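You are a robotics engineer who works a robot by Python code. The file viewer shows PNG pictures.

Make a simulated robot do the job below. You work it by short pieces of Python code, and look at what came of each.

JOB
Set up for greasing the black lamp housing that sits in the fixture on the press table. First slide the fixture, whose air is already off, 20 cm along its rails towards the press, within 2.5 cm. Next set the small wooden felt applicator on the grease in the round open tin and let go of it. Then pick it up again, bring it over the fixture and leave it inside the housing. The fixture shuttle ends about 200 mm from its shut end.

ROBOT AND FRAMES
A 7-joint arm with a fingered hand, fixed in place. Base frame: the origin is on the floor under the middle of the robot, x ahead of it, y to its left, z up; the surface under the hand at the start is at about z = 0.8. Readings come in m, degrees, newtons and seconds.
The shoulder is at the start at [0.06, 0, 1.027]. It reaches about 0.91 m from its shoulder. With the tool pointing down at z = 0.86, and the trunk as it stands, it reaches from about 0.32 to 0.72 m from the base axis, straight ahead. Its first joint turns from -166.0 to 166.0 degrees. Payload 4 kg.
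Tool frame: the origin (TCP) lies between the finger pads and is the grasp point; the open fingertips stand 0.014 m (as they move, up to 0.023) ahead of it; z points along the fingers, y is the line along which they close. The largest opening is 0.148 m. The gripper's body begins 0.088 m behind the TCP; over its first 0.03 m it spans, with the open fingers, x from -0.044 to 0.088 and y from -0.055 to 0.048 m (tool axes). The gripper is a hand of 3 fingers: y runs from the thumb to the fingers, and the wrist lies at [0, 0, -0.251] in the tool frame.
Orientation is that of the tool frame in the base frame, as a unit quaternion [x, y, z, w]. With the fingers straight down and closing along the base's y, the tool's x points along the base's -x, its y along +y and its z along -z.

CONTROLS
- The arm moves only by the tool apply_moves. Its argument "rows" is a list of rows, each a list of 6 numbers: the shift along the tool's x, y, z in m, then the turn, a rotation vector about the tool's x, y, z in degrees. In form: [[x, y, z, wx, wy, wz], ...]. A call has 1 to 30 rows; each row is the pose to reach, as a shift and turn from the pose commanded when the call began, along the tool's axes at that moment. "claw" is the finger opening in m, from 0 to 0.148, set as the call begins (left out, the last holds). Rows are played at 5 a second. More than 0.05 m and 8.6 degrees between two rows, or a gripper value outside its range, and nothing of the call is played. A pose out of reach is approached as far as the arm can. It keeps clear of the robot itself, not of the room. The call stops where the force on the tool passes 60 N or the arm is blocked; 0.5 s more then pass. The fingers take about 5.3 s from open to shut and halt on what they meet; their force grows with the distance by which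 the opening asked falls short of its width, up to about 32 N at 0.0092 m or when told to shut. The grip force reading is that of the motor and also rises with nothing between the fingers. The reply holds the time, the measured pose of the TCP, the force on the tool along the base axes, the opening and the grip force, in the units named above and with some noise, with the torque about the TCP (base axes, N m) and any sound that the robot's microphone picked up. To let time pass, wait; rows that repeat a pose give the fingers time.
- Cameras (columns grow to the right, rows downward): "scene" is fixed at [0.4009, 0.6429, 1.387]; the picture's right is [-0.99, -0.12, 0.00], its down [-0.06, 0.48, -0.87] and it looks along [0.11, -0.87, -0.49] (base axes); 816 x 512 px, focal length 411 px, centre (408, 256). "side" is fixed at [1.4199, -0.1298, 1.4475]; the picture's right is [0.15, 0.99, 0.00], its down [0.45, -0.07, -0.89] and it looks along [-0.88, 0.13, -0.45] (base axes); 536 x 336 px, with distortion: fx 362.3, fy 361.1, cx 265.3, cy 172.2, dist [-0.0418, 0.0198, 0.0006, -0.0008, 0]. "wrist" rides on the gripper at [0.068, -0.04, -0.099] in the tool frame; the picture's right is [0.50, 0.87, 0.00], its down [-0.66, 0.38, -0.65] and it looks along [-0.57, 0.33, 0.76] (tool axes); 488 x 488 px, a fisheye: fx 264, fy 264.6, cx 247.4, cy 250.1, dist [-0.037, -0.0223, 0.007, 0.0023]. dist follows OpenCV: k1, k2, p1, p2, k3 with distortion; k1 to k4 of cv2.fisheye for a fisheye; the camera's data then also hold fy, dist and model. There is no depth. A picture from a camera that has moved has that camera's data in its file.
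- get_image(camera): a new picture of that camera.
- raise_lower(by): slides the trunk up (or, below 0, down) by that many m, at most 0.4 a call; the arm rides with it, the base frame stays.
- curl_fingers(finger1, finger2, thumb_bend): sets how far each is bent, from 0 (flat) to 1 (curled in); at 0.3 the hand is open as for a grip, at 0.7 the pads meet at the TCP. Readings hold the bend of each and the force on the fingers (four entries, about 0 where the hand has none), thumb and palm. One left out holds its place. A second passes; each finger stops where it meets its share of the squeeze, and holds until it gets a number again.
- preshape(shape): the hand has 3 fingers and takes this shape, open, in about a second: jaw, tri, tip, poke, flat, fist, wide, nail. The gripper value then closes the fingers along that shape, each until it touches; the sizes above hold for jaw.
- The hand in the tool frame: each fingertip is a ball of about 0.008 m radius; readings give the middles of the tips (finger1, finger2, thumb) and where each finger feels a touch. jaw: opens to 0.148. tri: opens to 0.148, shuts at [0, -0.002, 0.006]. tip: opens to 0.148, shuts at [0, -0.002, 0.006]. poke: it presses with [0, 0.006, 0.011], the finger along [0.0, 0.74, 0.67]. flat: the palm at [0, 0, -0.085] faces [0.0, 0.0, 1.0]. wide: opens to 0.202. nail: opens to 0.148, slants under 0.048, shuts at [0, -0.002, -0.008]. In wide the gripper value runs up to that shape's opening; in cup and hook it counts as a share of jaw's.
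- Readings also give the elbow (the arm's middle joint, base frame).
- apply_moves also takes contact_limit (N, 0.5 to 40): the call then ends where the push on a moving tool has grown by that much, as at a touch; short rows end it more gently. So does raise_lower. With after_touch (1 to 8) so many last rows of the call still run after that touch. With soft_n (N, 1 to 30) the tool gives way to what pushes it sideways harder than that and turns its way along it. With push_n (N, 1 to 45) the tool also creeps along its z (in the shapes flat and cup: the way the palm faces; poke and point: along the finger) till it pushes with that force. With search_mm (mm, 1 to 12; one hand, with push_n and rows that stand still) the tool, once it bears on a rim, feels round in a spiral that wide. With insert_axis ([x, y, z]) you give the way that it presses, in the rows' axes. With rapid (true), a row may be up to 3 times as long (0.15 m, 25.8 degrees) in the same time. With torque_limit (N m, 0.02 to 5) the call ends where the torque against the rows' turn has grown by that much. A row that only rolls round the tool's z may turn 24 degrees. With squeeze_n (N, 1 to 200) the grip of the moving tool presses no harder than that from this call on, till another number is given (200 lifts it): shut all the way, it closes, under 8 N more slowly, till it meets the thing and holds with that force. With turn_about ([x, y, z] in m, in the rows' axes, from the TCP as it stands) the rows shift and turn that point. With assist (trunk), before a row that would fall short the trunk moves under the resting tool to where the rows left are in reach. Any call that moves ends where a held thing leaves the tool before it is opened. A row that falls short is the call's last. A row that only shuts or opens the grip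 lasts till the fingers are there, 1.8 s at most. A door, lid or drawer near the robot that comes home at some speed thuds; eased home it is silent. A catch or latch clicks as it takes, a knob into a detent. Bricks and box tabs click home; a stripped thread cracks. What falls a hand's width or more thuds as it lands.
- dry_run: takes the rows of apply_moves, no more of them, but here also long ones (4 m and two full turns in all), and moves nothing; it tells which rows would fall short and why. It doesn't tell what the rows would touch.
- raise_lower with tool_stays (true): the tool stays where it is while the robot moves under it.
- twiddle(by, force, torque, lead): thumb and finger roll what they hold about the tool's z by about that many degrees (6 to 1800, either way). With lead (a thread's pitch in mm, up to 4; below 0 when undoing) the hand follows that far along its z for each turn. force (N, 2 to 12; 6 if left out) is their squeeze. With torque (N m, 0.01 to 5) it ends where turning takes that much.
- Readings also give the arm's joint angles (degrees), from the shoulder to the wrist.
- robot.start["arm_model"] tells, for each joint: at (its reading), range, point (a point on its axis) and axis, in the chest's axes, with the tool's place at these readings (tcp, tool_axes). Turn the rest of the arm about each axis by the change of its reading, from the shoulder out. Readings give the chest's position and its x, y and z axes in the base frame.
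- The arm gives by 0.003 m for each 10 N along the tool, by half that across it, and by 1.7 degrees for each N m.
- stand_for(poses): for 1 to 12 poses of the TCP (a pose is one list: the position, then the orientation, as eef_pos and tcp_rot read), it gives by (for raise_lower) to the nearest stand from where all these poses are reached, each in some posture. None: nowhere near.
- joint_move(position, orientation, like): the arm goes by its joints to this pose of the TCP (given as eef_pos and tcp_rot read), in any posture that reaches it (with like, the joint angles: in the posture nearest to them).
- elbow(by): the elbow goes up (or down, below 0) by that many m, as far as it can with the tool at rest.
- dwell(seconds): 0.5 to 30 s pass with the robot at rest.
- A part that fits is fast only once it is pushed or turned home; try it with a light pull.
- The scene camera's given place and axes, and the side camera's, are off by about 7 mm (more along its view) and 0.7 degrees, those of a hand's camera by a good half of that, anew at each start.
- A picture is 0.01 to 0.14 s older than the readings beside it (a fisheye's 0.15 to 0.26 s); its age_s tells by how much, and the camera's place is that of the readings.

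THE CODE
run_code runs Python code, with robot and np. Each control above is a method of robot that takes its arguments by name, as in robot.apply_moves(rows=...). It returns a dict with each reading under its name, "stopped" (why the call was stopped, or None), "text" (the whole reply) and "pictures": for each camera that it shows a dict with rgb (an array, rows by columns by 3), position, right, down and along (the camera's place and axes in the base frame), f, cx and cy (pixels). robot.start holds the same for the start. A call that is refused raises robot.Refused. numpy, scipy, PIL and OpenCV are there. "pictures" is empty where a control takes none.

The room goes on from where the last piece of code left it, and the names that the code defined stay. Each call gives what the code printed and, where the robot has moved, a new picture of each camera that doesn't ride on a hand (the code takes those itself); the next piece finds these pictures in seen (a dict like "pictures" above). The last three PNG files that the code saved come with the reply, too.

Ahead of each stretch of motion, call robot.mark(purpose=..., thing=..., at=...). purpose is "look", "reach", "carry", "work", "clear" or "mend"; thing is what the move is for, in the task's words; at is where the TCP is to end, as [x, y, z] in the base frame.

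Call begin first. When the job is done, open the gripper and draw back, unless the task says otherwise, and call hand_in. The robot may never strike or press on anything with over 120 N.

Request:
begin()

```text
The code runs in /workdir/runs/start0.
t: 0.0
eef_pos: [0.3271, 0.3343, 1.2426]
tcp_rot: [0.002, 1.0, 0.0, 0.0]
wrist_force: [-0.6, 0.1, 1.0]
ft_torque: [0.03, 0.04, 0.0]
grip_width: 0.1477
grasp_force: 0.1
shape: jaw
bend: [0.3, 0.3, 0.3]
finger forces: [0.0, 0.0, 0.0, 0.0, 0.0, 0.1]
fingertips: [[0.0708, 0.0407, 0.0066], [-0.0714, 0.0414, 0.0063], [-0.0006, -0.0823, 0.0054]]
joint angles: [-40.0, 19.8, 19.6, 47.7, -7.1, 113.4, -34.3]
elbow: [0.1657, 0.1035, 1.3327]
trunk travel left (down, up): [-0.462, 0.128]
chest position: [0.0001, 0.0004, 1.0264]
chest axes: [[1.0, -0.0002, 0.0], [0.0002, 1.0, -0.0002], [0.0, 0.0002, 1.0]]
at 0 s; pictures: scene, side
```

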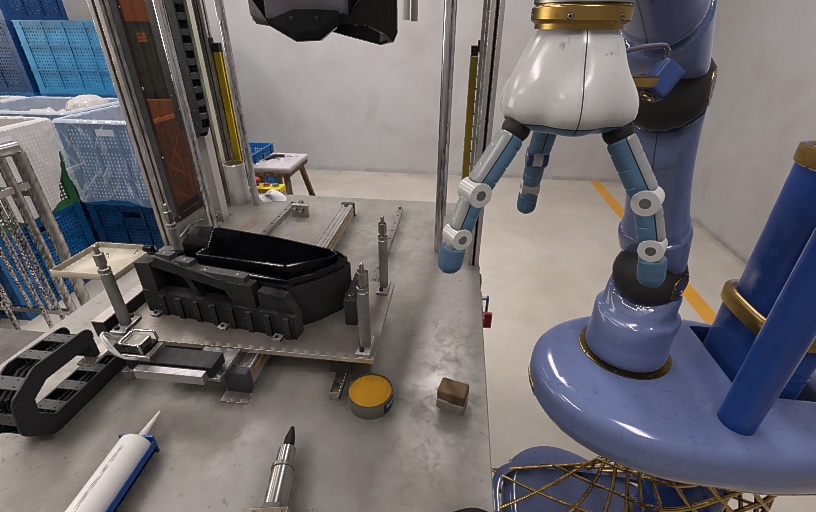

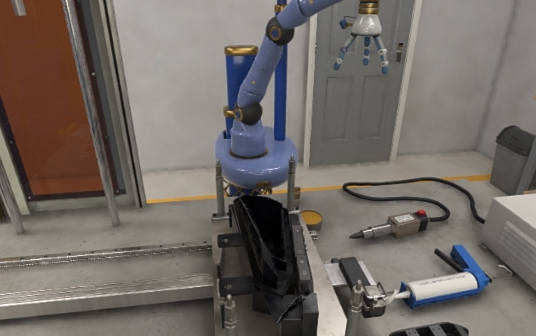

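```python
from PIL import Image
import cv2, json
print(robot.start.keys())
for k,v in robot.start.items():
    if k not in('pictures',): print(k, v)
P=robot.start['pictures']
for c in P:
    print(c,{k:(v if k!='rgb' else v.shape) for k,v in P[c].items()})
w=robot.get_image(camera='wrist')
print(w.keys())
W=w['pictures']['wrist']
print({k:(v if k!='rgb' else v.shape) for k,v in W.items()})
def up(a,s,name,box=None):
    im=Image.fromarray(np.asarray(a).astype(np.uint8))
    if box: im=im.crop(box)
    im=im.resize((int(im.width*s),int(im.height*s)),Image.LANCZOS); im.save(name)
up(P['scene']['rgb'],4,'a.png',(90,170,500,450))
up(P['side']['rgb'],3,'b.png')
up(W['rgb'],2,'c.png')
```

```text
dict_keys(['stopped', 'text', 't', 'eef_pos', 'tcp_rot', 'wrist_force', 'ft_torque', 'grip_width', 'grasp_force', 'shape', 'bend', 'finger forces', 'fingertips', 'joint angles', 'elbow', 'trunk travel left (down, up)', 'chest position', 'chest axes', 'pictures', 'arm_model'])
stopped None
text t: 0.0
eef_pos: [0.3271, 0.3343, 1.2426]
tcp_rot: [0.002, 1.0, 0.0, 0.0]
wrist_force: [-0.6, 0.1, 1.0]
ft_torque: [0.03, 0.04, 0.0]
grip_width: 0.1477
grasp_force: 0.1
shape: jaw
bend: [0.3, 0.3, 0.3]
finger forces: [0.0, 0.0, 0.0, 0.0, 0.0, 0.1]
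fingertips: [[0.0708, 0.0407, 0.0066], [-0.0714, 0.0414, 0.0063], [-0.0006, -0.0823, 0.0054]]
joint angles: [-40.0, 19.8, 19.6, 47.7, -7.1, 113.4, -34.3]
elbow: [0.1657, 0.1035, 1.3327]
trunk travel left (down, up): [-0.462, 0.128]
chest position: [0.0001, 0.0004, 1.0264]
chest axes: [[1.0, -0.0002, 0.0], [0.0002, 1.0, -0.0002], [0.0, 0.0002, 1.0]]
t 0.0
eef_pos [0.3271, 0.3343, 1.2426]
tcp_rot [0.002, 1.0, 0.0, 0.0]
wrist_force [-0.6, 0.1, 1.0]
ft_torque [0.03, 0.04, 0.0]
grip_width 0.1477
grasp_force 0.1
shape jaw
bend [0.3, 0.3, 0.3]
finger forces [0.0, 0.0, 0.0, 0.0, 0.0, 0.1]
fingertips [[0.0708, 0.0407, 0.0066], [-0.0714, 0.0414, 0.0063], [-0.0006, -0.0823, 0.0054]]
joint angles [-40.0, 19.8, 19.6, 47.7, -7.1, 113.4, -34.3]
elbow [0.1657, 0.1035, 1.3327]
trunk travel left (down, up) [-0.462, 0.128]
chest position [0.0001, 0.0004, 1.0264]
chest axes [[1.0, -0.0002, 0.0], [0.0002, 1.0, -0.0002], [0.0, 0.0002, 1.0]]
arm_model {'at': [-39.96, 19.8, 19.62, 47.71, -7.09, 113.39, -34.28], 'range': [[-164.0, 164.0], [-84.0, 118.0], [-147.0, 147.0], [2.0, 147.0], [-164.0, 164.0], [-115.0, 115.0], [-172.0, 172.0]], 'point': [[0.06, -0.0001, -0.1617], [0.06, -0.0002, 0.0002], [0.0862, 0.0218, 0.0952], [0.1643, 0.1032, 0.3053], [0.2135, 0.1672, 0.3796], [0.3273, 0.3339, 0.467], [0.3273, 0.3339, 0.397]], 'axis': [[0.0, 0.0002, -1.0], [-0.6423, 0.7665, 0.0001], [0.2596, 0.2174, 0.9409], [-0.8472, 0.519, 0.1138], [0.5176, 0.7578, 0.3972], [-0.8259, 0.5639, 0.0005], [-0.0003, 0.0005, -1.0]], 'slides': [False, False, False, False, False, False, False], 'tcp': [0.3272, 0.334, 0.2163], 'tool_axes': [[-1.0, 0.0007, 0.0003], [0.0007, 1.0, 0.0005], [-0.0003, 0.0005, -1.0]]}
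scene {'position': array([0.4009, 0.6429, 1.387 ]), 'right': array([-0.9922, -0.1249,  0.    ]), 'down': array([-0.0608,  0.4834, -0.8733]), 'along': array([ 0.109 , -0.8665, -0.4872]), 'f': 410.9, 'cx': 408.0, 'cy': 256.0, 'age_s': 0.05, 'rgb': (512, 816, 3)}
wrist {'position': array([0.2589, 0.295 , 1.3398]), 'right': array([-4.989e-01,  8.667e-01,  5.000e-04]), 'down': array([0.6559, 0.3772, 0.6539]), 'along': array([ 0.5665,  0.3265, -0.7567]), 'f': 264.0, 'cx': 247.4, 'cy': 250.1, 'fy': 264.6, 'dist': array([-0.037 , -0.0223,  0.007 ,  0.0023]), 'model': 'fisheye', 'age_s': 0.164, 'rgb': (488, 488, 3)}
side {'position': array([ 1.4199, -0.1298,  1.4475]), 'right': array([0.1503, 0.9886, 0.    ]), 'down': array([ 0.4454, -0.0677, -0.8928]), 'along': array([-0.8827,  0.1342, -0.4505]), 'f': 362.3, 'cx': 265.3, 'cy': 172.2, 'fy': 361.1, 'dist': array([-0.0418,  0.0198,  0.0006, -0.0008,  0.    ]), 'model': 'radial', 'age_s': 0.035, 'rgb': (336, 536, 3)}
dict_keys(['stopped', 'text', 'taken', 'pictures'])
{'position': array([0.2589, 0.295 , 1.3398]), 'right': array([-4.989e-01,  8.667e-01,  5.000e-04]), 'down': array([0.6559, 0.3772, 0.6539]), 'along': array([ 0.5665,  0.3265, -0.7567]), 'f': 264.0, 'cx': 247.4, 'cy': 250.1, 'fy': 264.6, 'dist': array([-0.037 , -0.0223,  0.007 ,  0.0023]), 'model': 'fisheye', 'age_s': 0.164, 'rgb': (488, 488, 3)}
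at 0 s; pictures: a.png, b.png, c.png
```

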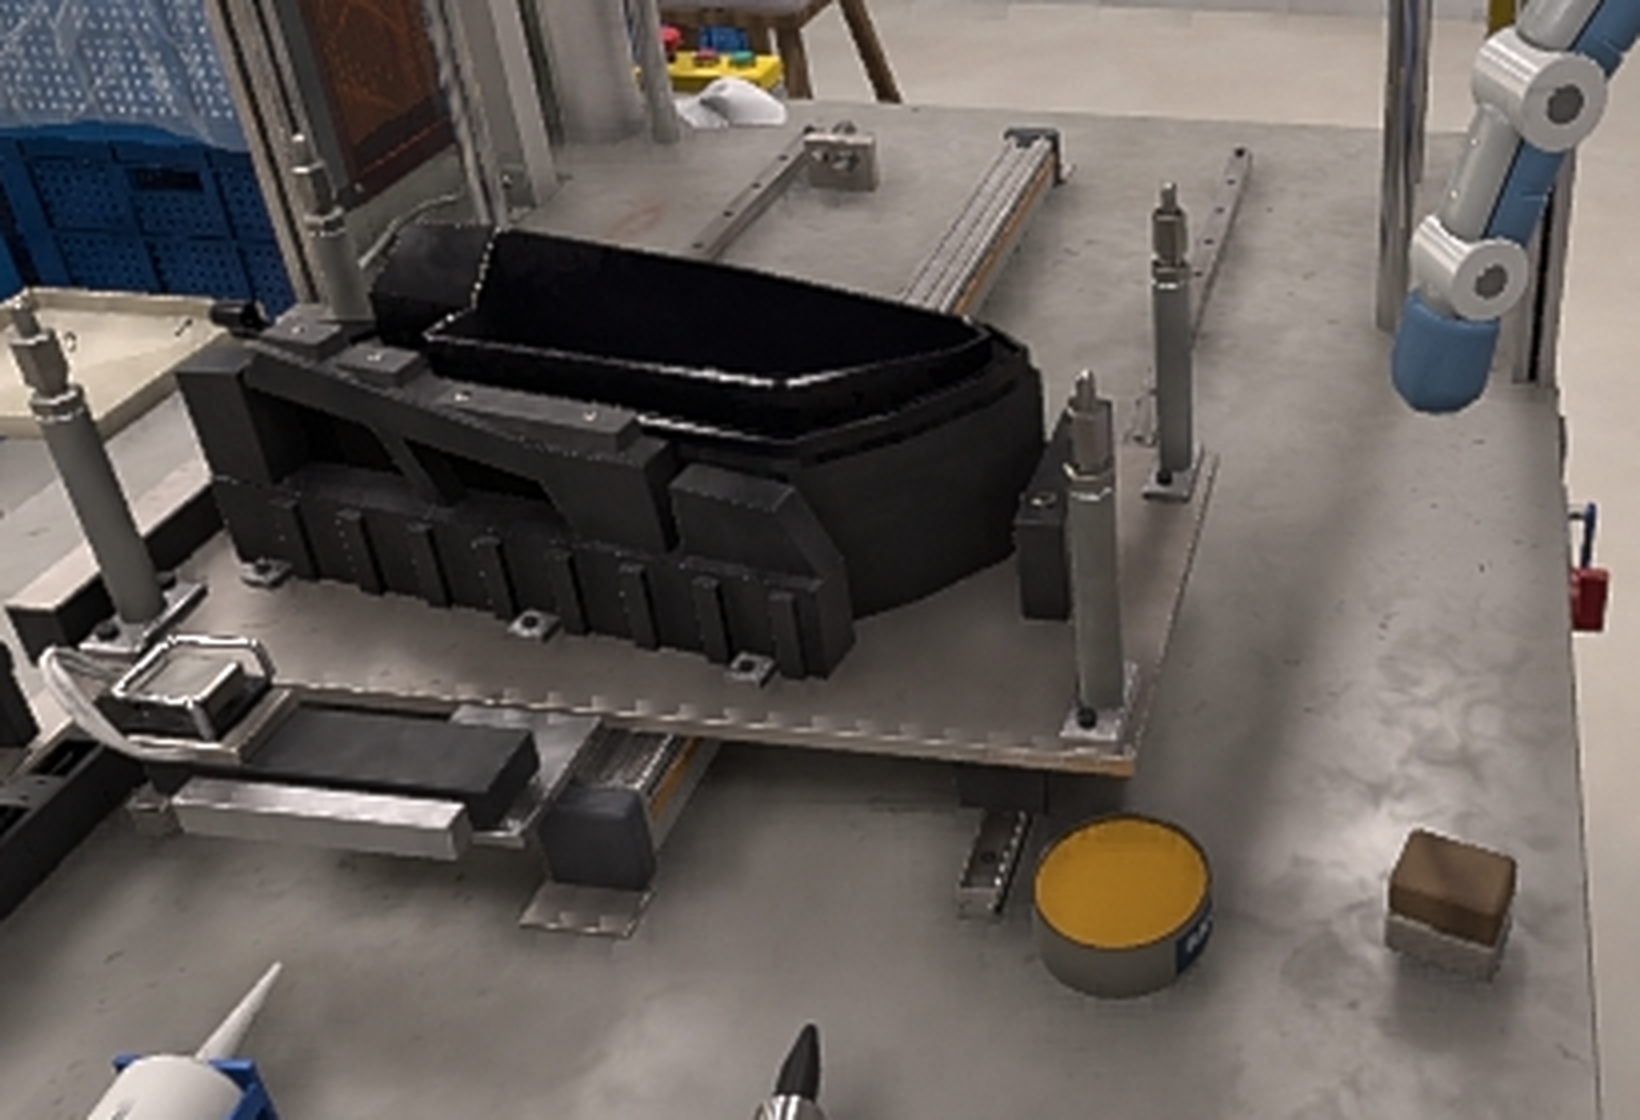

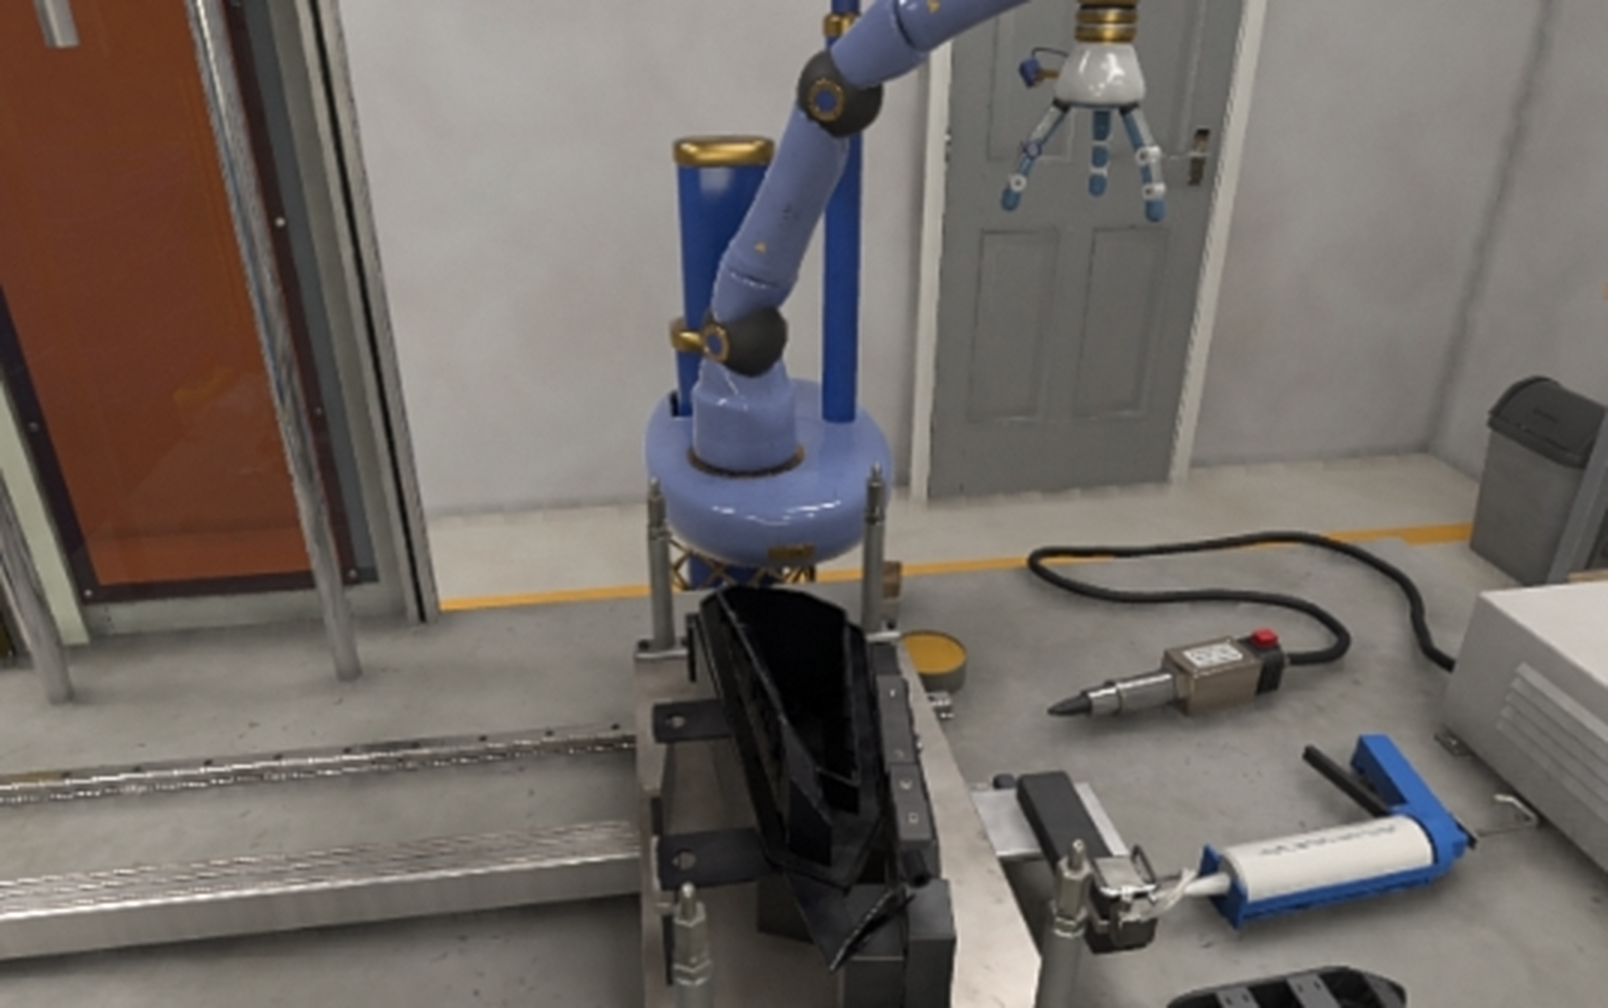

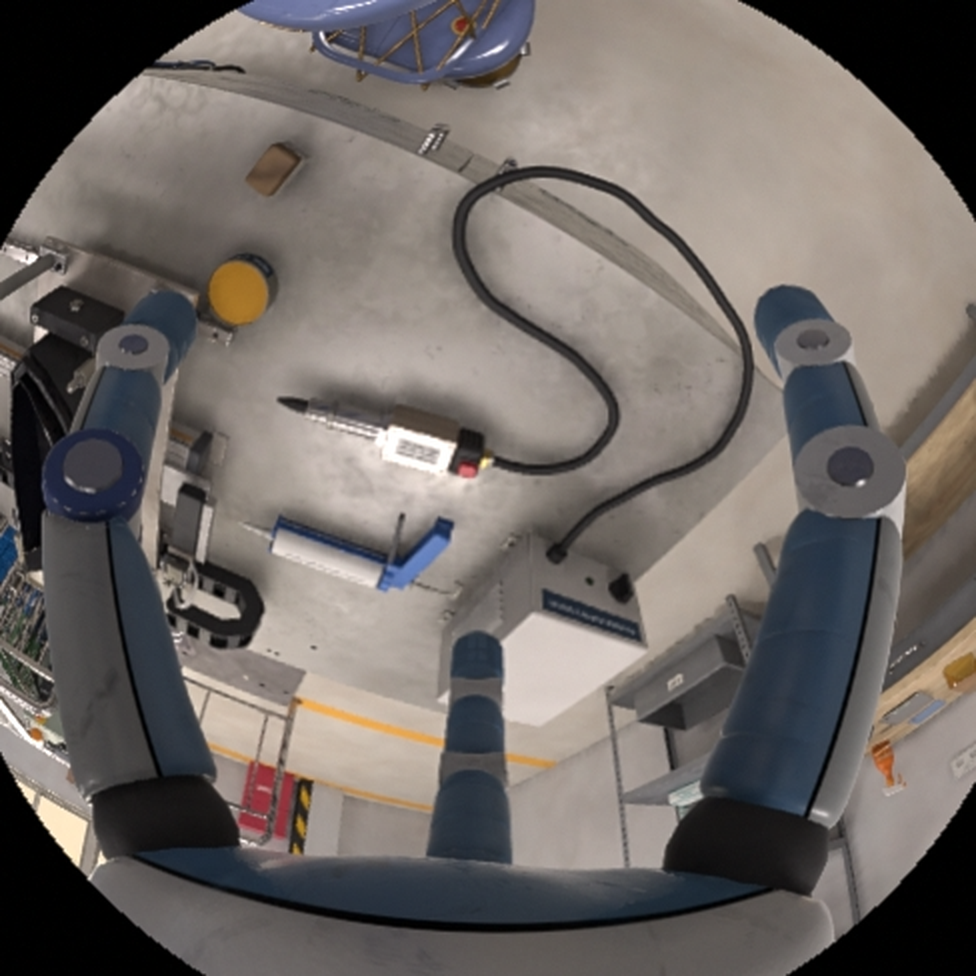

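```python
from scipy.spatial.transform import Rotation as Rot
def ray(C,u,v):
    fy=C.get('fy',C['f'])
    K=np.array([[C['f'],0,C['cx']],[0,fy,C['cy']],[0,0,1.]])
    pt=np.array([[[u,v]]],float)
    m=C.get('model')
    if m=='fisheye': x,y=cv2.fisheye.undistortPoints(pt,K,np.array(C['dist']).reshape(4,1))[0,0]
    elif m=='radial': x,y=cv2.undistortPoints(pt,K,np.array(C['dist']))[0,0]
    else: x,y=(u-C['cx'])/C['f'],(v-C['cy'])/fy
    d=x*np.array(C['right'])+y*np.array(C['down'])+np.array(C['along'])
    return np.array(C['position']),d/np.linalg.norm(d)
def proj(C,p):
    p=np.atleast_2d(np.array(p,float))-np.array(C['position'])
    q=np.stack([p@np.array(C['right']),p@np.array(C['down']),p@np.array(C['along'])],1)
    fy=C.get('fy',C['f'])
    K=np.array([[C['f'],0,C['cx']],[0,fy,C['cy']],[0,0,1.]])
    m=C.get('model')
    if m=='fisheye': uv=cv2.fisheye.projectPoints(q.reshape(-1,1,3),np.zeros(3),np.zeros(3),K,np.array(C['dist']).reshape(4,1))[0].reshape(-1,2)
    else: uv=cv2.projectPoints(q.reshape(-1,1,3),np.zeros(3),np.zeros(3),K,np.array(C.get('dist',np.zeros(5)),float))[0].reshape(-1,2)
    return uv.squeeze()
def onz(C,u,v,z):
    o,d=ray(C,u,v); return o+d*(z-o[2])/d[2]
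def tri(*obs):
    A=np.zeros((3,3));b=np.zeros(3);R=[]
    for C,u,v in obs:
        o,d=ray(C,u,v);M=np.eye(3)-np.outer(d,d);A+=M;b+=M@o;R.append((o,M))
    p=np.linalg.solve(A,b)
    return p.round(4),[round(float(np.linalg.norm(M@(p-o))),4) for o,M in R]
from PIL import ImageDraw
def zoom(C,box,s,name,step=10,pts=None,gamma=1.0):
    a=np.asarray(C['rgb']).astype(float)/255
    a=(a**gamma*255).astype(np.uint8)
    im=Image.fromarray(a).crop(box); im=im.resize((int(im.width*s),int(im.height*s)),Image.BICUBIC)
    d=ImageDraw.Draw(im)
    for u in range((box[0]//step+1)*step,box[2],step):
        x=(u-box[0]+.5)*s; d.line([(x,0),(x,8)],fill=(255,255,0)); d.text((x+2,8),str(u),fill=(255,255,0))
        for v in range((box[1]//step+1)*step,box[3],step):
            y=(v-box[1]+.5)*s; d.point([(x,y),(x+1,y),(x,y+1),(x+1,y+1)],fill=(0,255,255))
    for v in range((box[1]//step+1)*step,box[3],step):
        y=(v-box[1]+.5)*s; d.line([(0,y),(8,y)],fill=(255,255,0)); d.text((10,y-4),str(v),fill=(255,255,0))
    if pts is not None:
        for uv in np.atleast_2d(proj(C,pts)):
            x=(uv[0]-box[0]+.5)*s;y=(uv[1]-box[1]+.5)*s
            d.ellipse([x-2,y-2,x+2,y+2],outline=(255,0,0))
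    im.save(name)
S0=P['scene'];D0=P['side'];W0=W
zoom(S0,(320,190,490,430),6,'a.png')
zoom(D0,(195,140,345,336),7,'b.png',gamma=.7)
zoom(W0,(0,50,170,300),6,'c.png',gamma=.8)
```

```text
at 0 s; pictures: a.png, b.png, c.png
```

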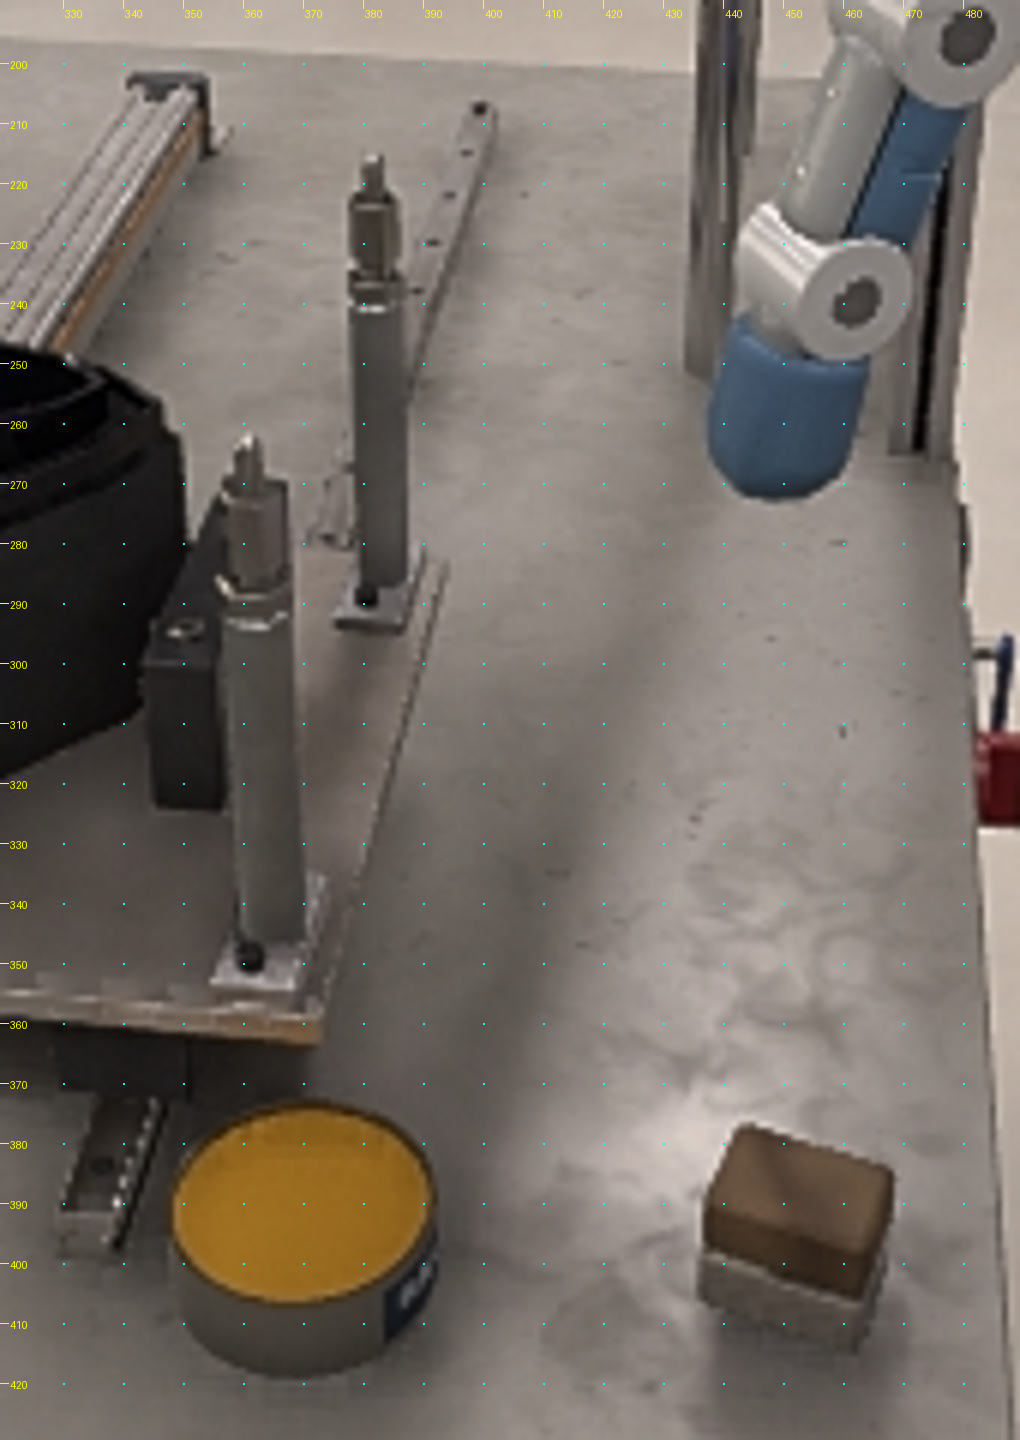

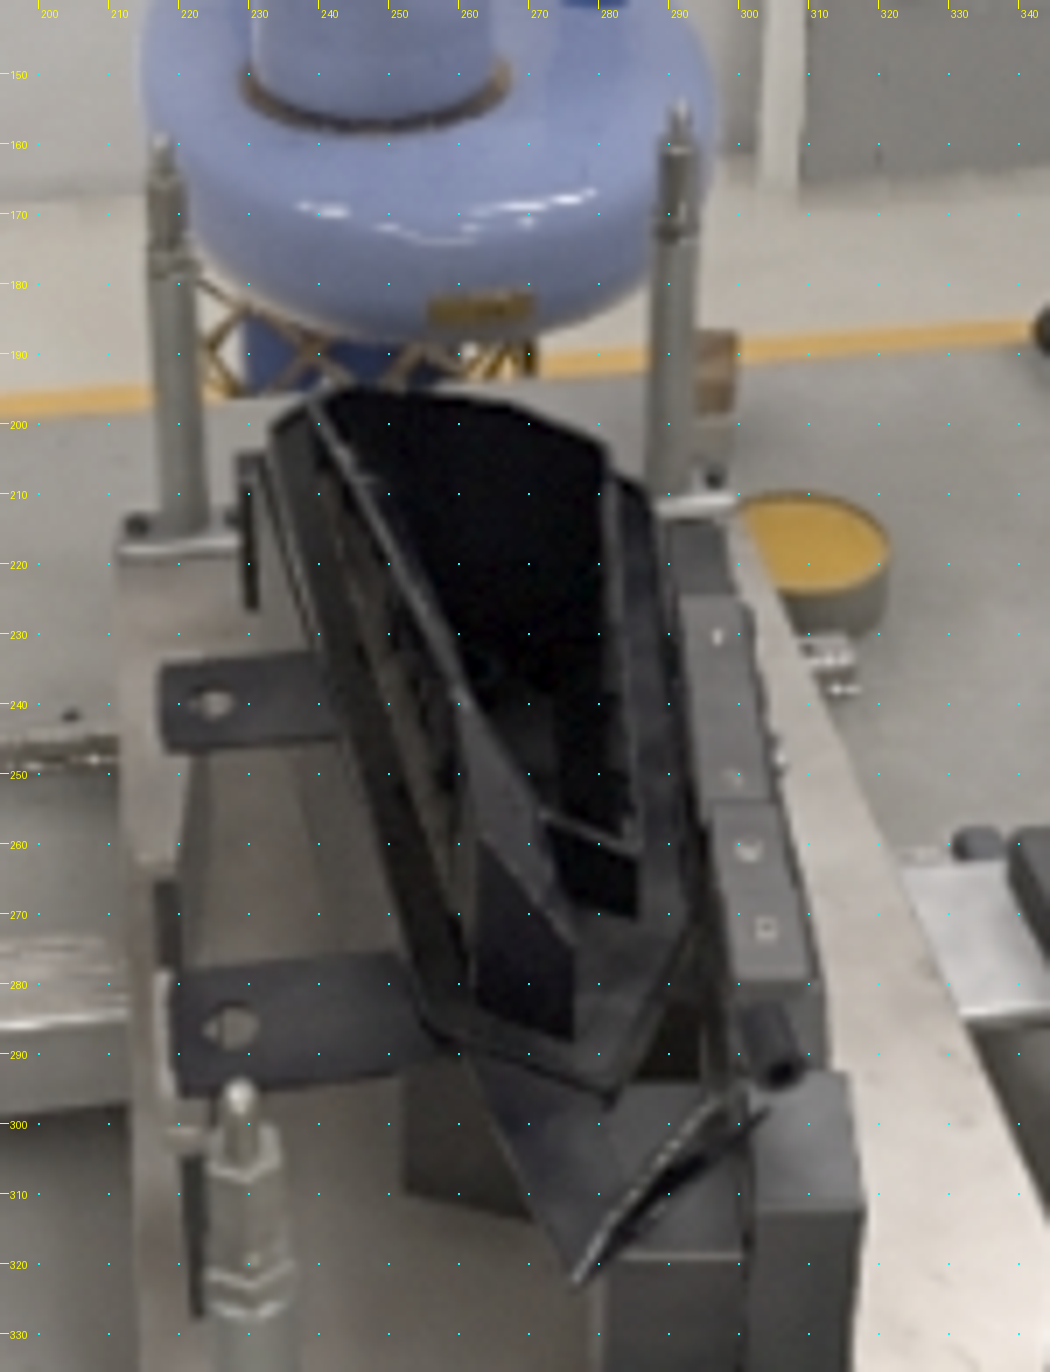

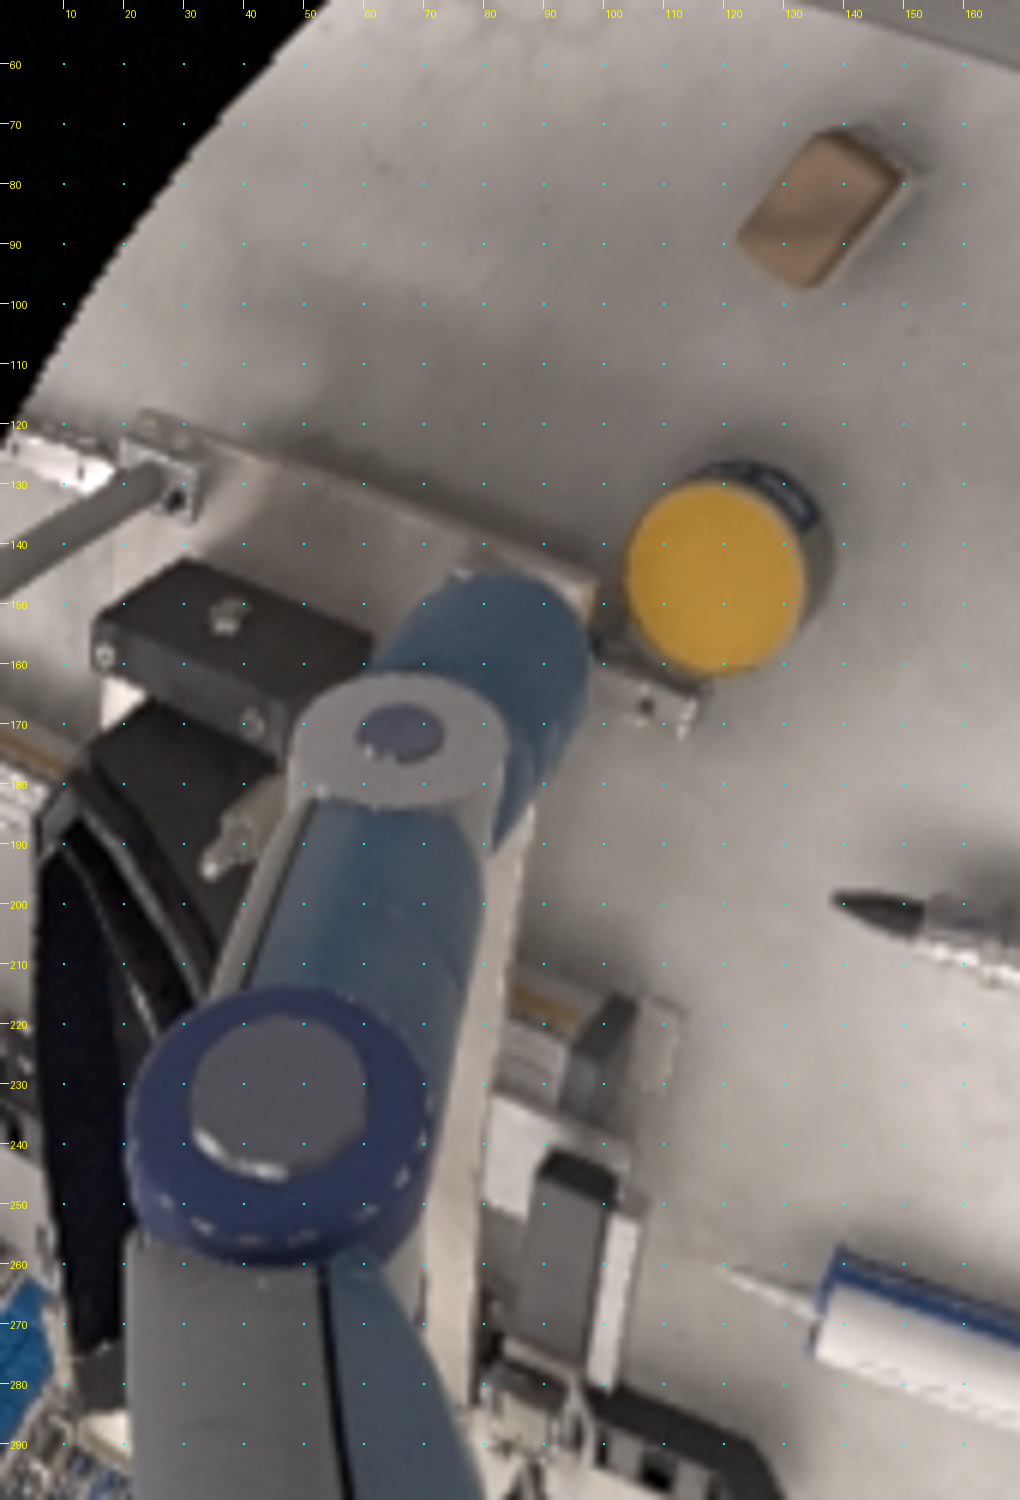

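```python
print('postA top',tri((S0,360.7,262),(D0,291.7,154),(W0,34,195)), tri((S0,360.7,262),(D0,291.7,154)))
print('postB top',tri((S0,381.7,215.3),(D0,217.3,159)))
print('tin',tri((S0,369.7,390),(D0,307.5,217.3),(W0,118.5,146)),tri((S0,369.7,390),(W0,118.5,146)))
print('appl top',tri((S0,452.5,388),(W0,135,85)))
print('welder tip',tri((S0,292.5,426),(D0,349,237),(W0,138,199.5)))
print('gun tip',tri((S0,159,410.5),(W0,120,261)))
print('plate corner',tri((S0,373,358.5),(W0,97,147)))
print('plate corner B',tri((S0,394,283),(W0,22,118.5)))
print('screw B',tri((S0,380.5,288.5),(W0,28.7,132.5),(D0,228,213.5)))
print('screw A',tri((S0,361,348.5),(D0,296.5,207.5)))
print('rail hole',tri((S0,336.3,383.7),(W0,107,167)))
# fingertips
Rt=Rot.from_quat(robot.start['tcp_rot']).as_matrix()
tips=np.array(robot.start['fingertips'])@Rt.T+robot.start['eef_pos']
print(proj(S0,tips),proj(D0,tips),proj(W0,tips))
zoom(S0,(80,190,360,410),5,'a.png',gamma=.55)
zoom(S0,(420,130,700,300),4,'b.png',pts=tips)
zoom(S0,(100,0,520,280),3.5,'c.png',step=20)
```

```text
postA top (array([0.5476, 0.0695, 1.0516]), [0.0049, 0.0052, 0.0088]) (array([0.5497, 0.0749, 1.052 ]), [0.001, 0.001])
postB top (array([ 0.5509, -0.1236,  1.0503]), [0.0021, 0.0021])
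tin (array([0.5287, 0.1322, 0.8267]), [0.0057, 0.0039, 0.0078]) (array([0.537 , 0.1178, 0.8045]), [0.0011, 0.0011])
appl top (array([0.386 , 0.1074, 0.8184]), [0.0018, 0.0018])
welder tip (array([0.6398, 0.2212, 0.8251]), [0.0035, 0.006, 0.0088])
gun tip (array([0.8896, 0.2098, 0.807 ]), [0.0001, 0.0001])
plate corner (array([0.5368, 0.0802, 0.8465]), [0.0009, 0.0009])
plate corner B (array([ 0.541 , -0.1968,  0.8359]), [0.0005, 0.0005])
screw B (array([ 0.5502, -0.109 ,  0.8806]), [0.0074, 0.0102, 0.0045])
screw A (array([0.5544, 0.0939, 0.8832]), [0.001, 0.001])
rail hole (array([0.6063, 0.1009, 0.7948]), [0.0001, 0.0001])
[[658.66312744 272.00395074]
 [456.00377284 259.28701919]
 [531.95608062 201.36965699]] [[363.3155988   62.71822327]
 [382.07277365  71.10136868]
 [334.46157546  67.20723102]] [[397.65069203 166.67697738]
 [247.28073851 325.91784076]
 [ 94.72113736 167.89276588]]
at 0 s; pictures: a.png, b.png, c.png
```

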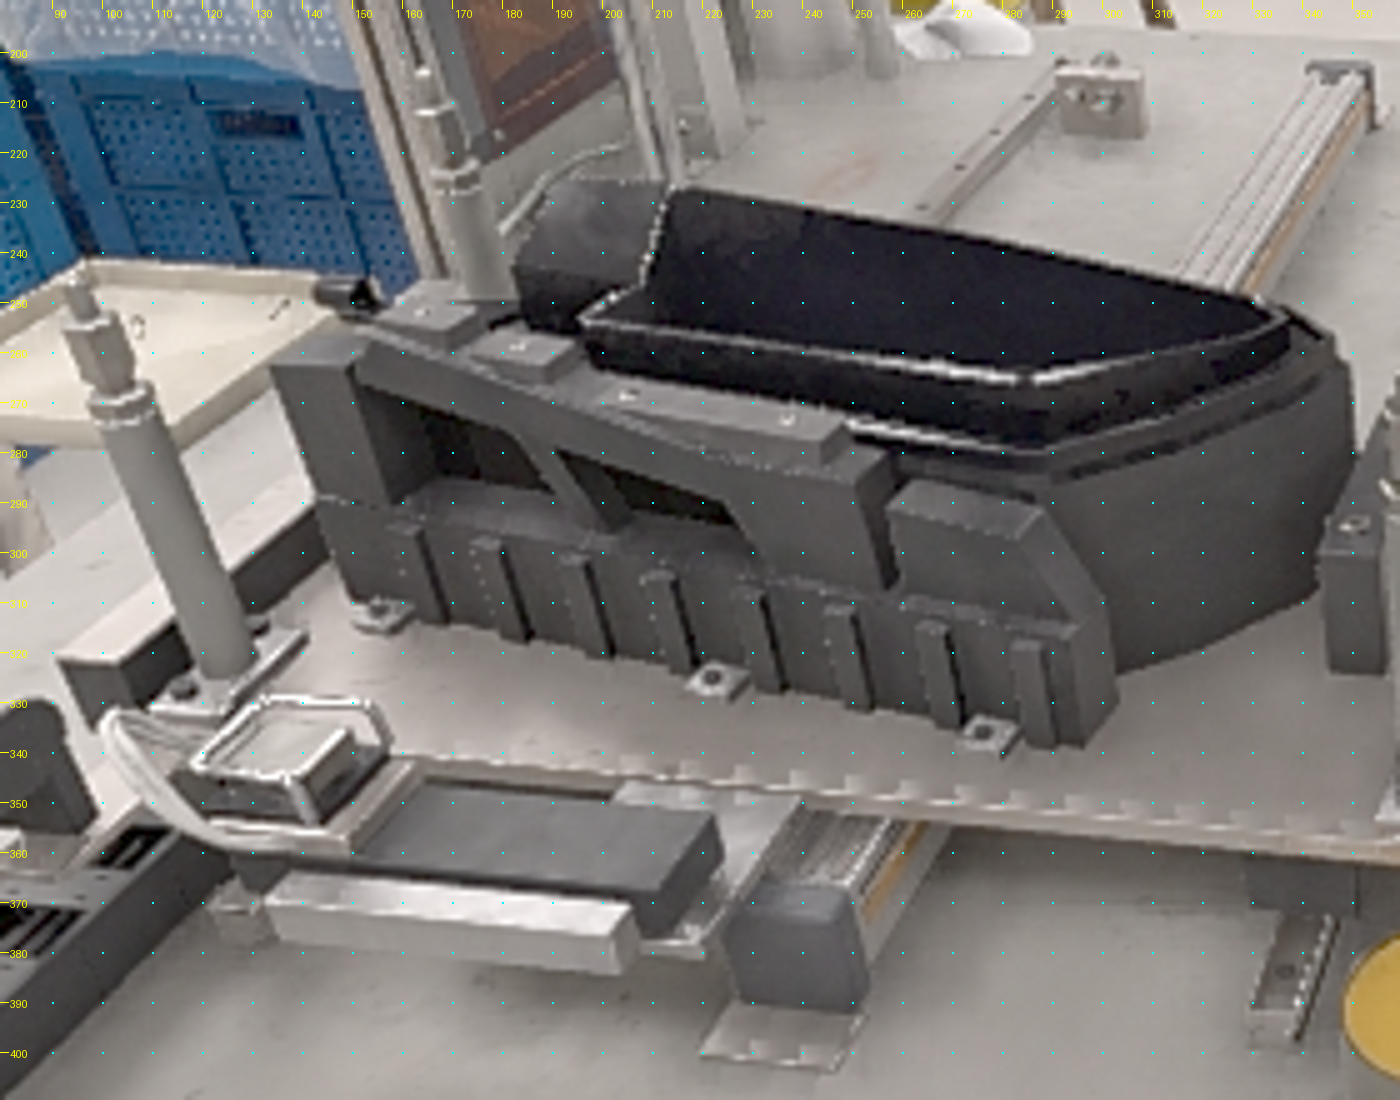

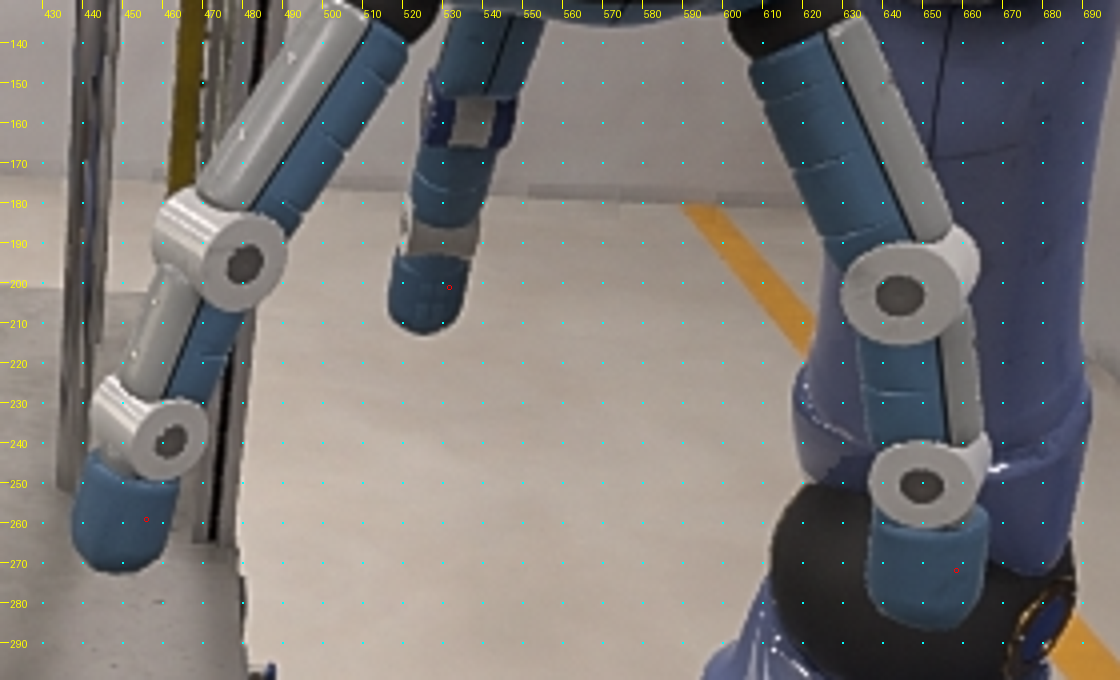

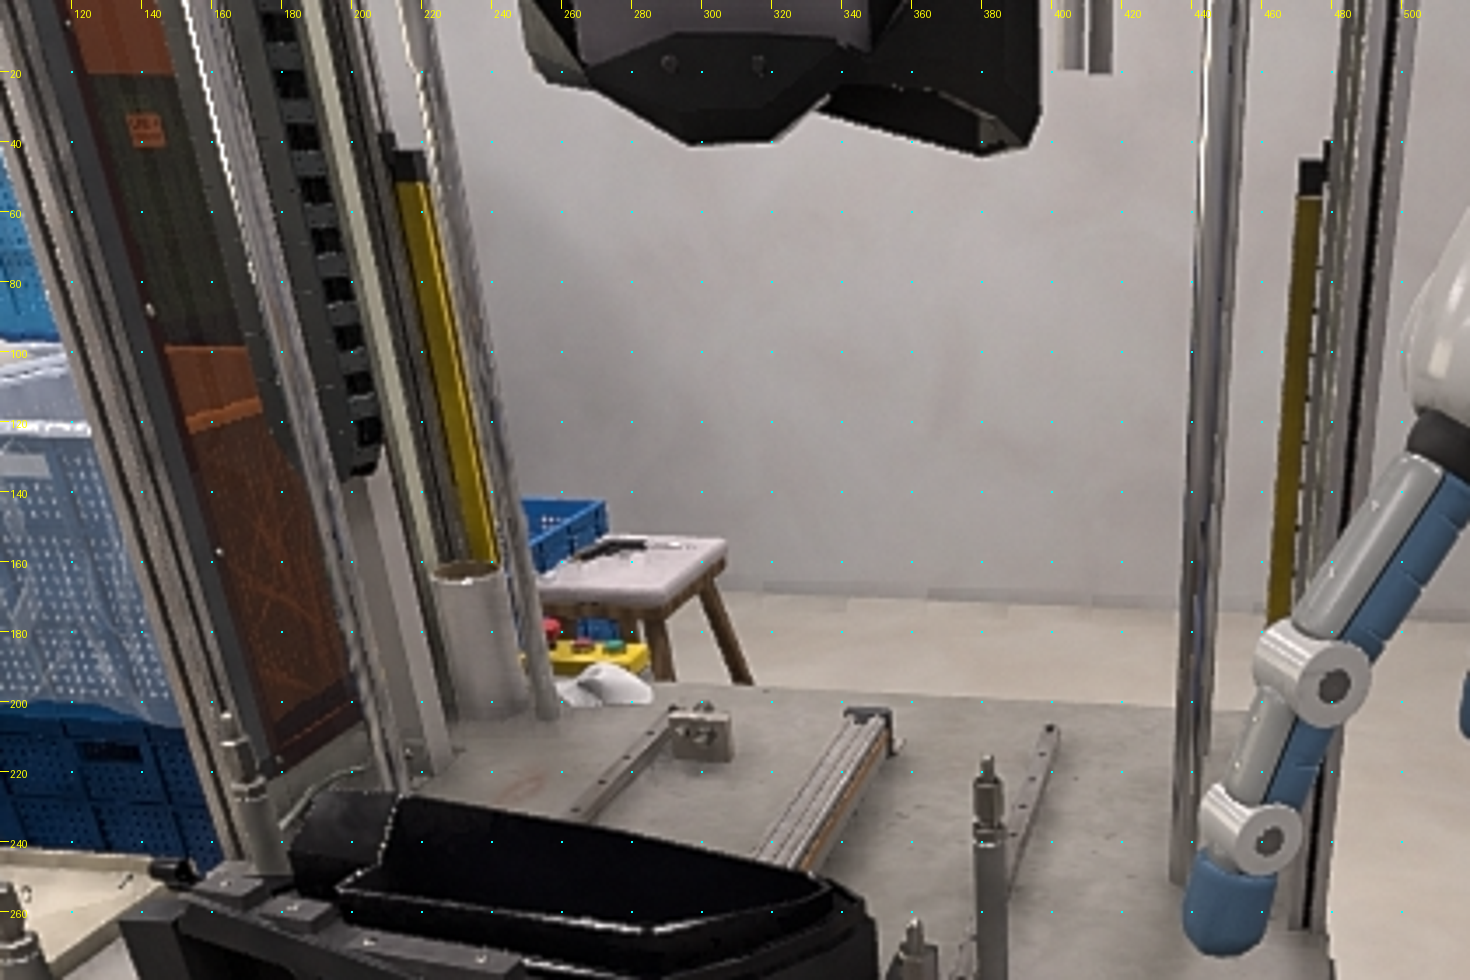

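```python
zoom(D0,(310,0,410,90),10,'a.png',pts=tips)
zoom(D0,(320,170,536,336),7,'b.png')
zoom(W0,(100,150,340,340),6,'c.png',pts=tips)
```

```text
at 0 s; pictures: a.png, b.png, c.png
```

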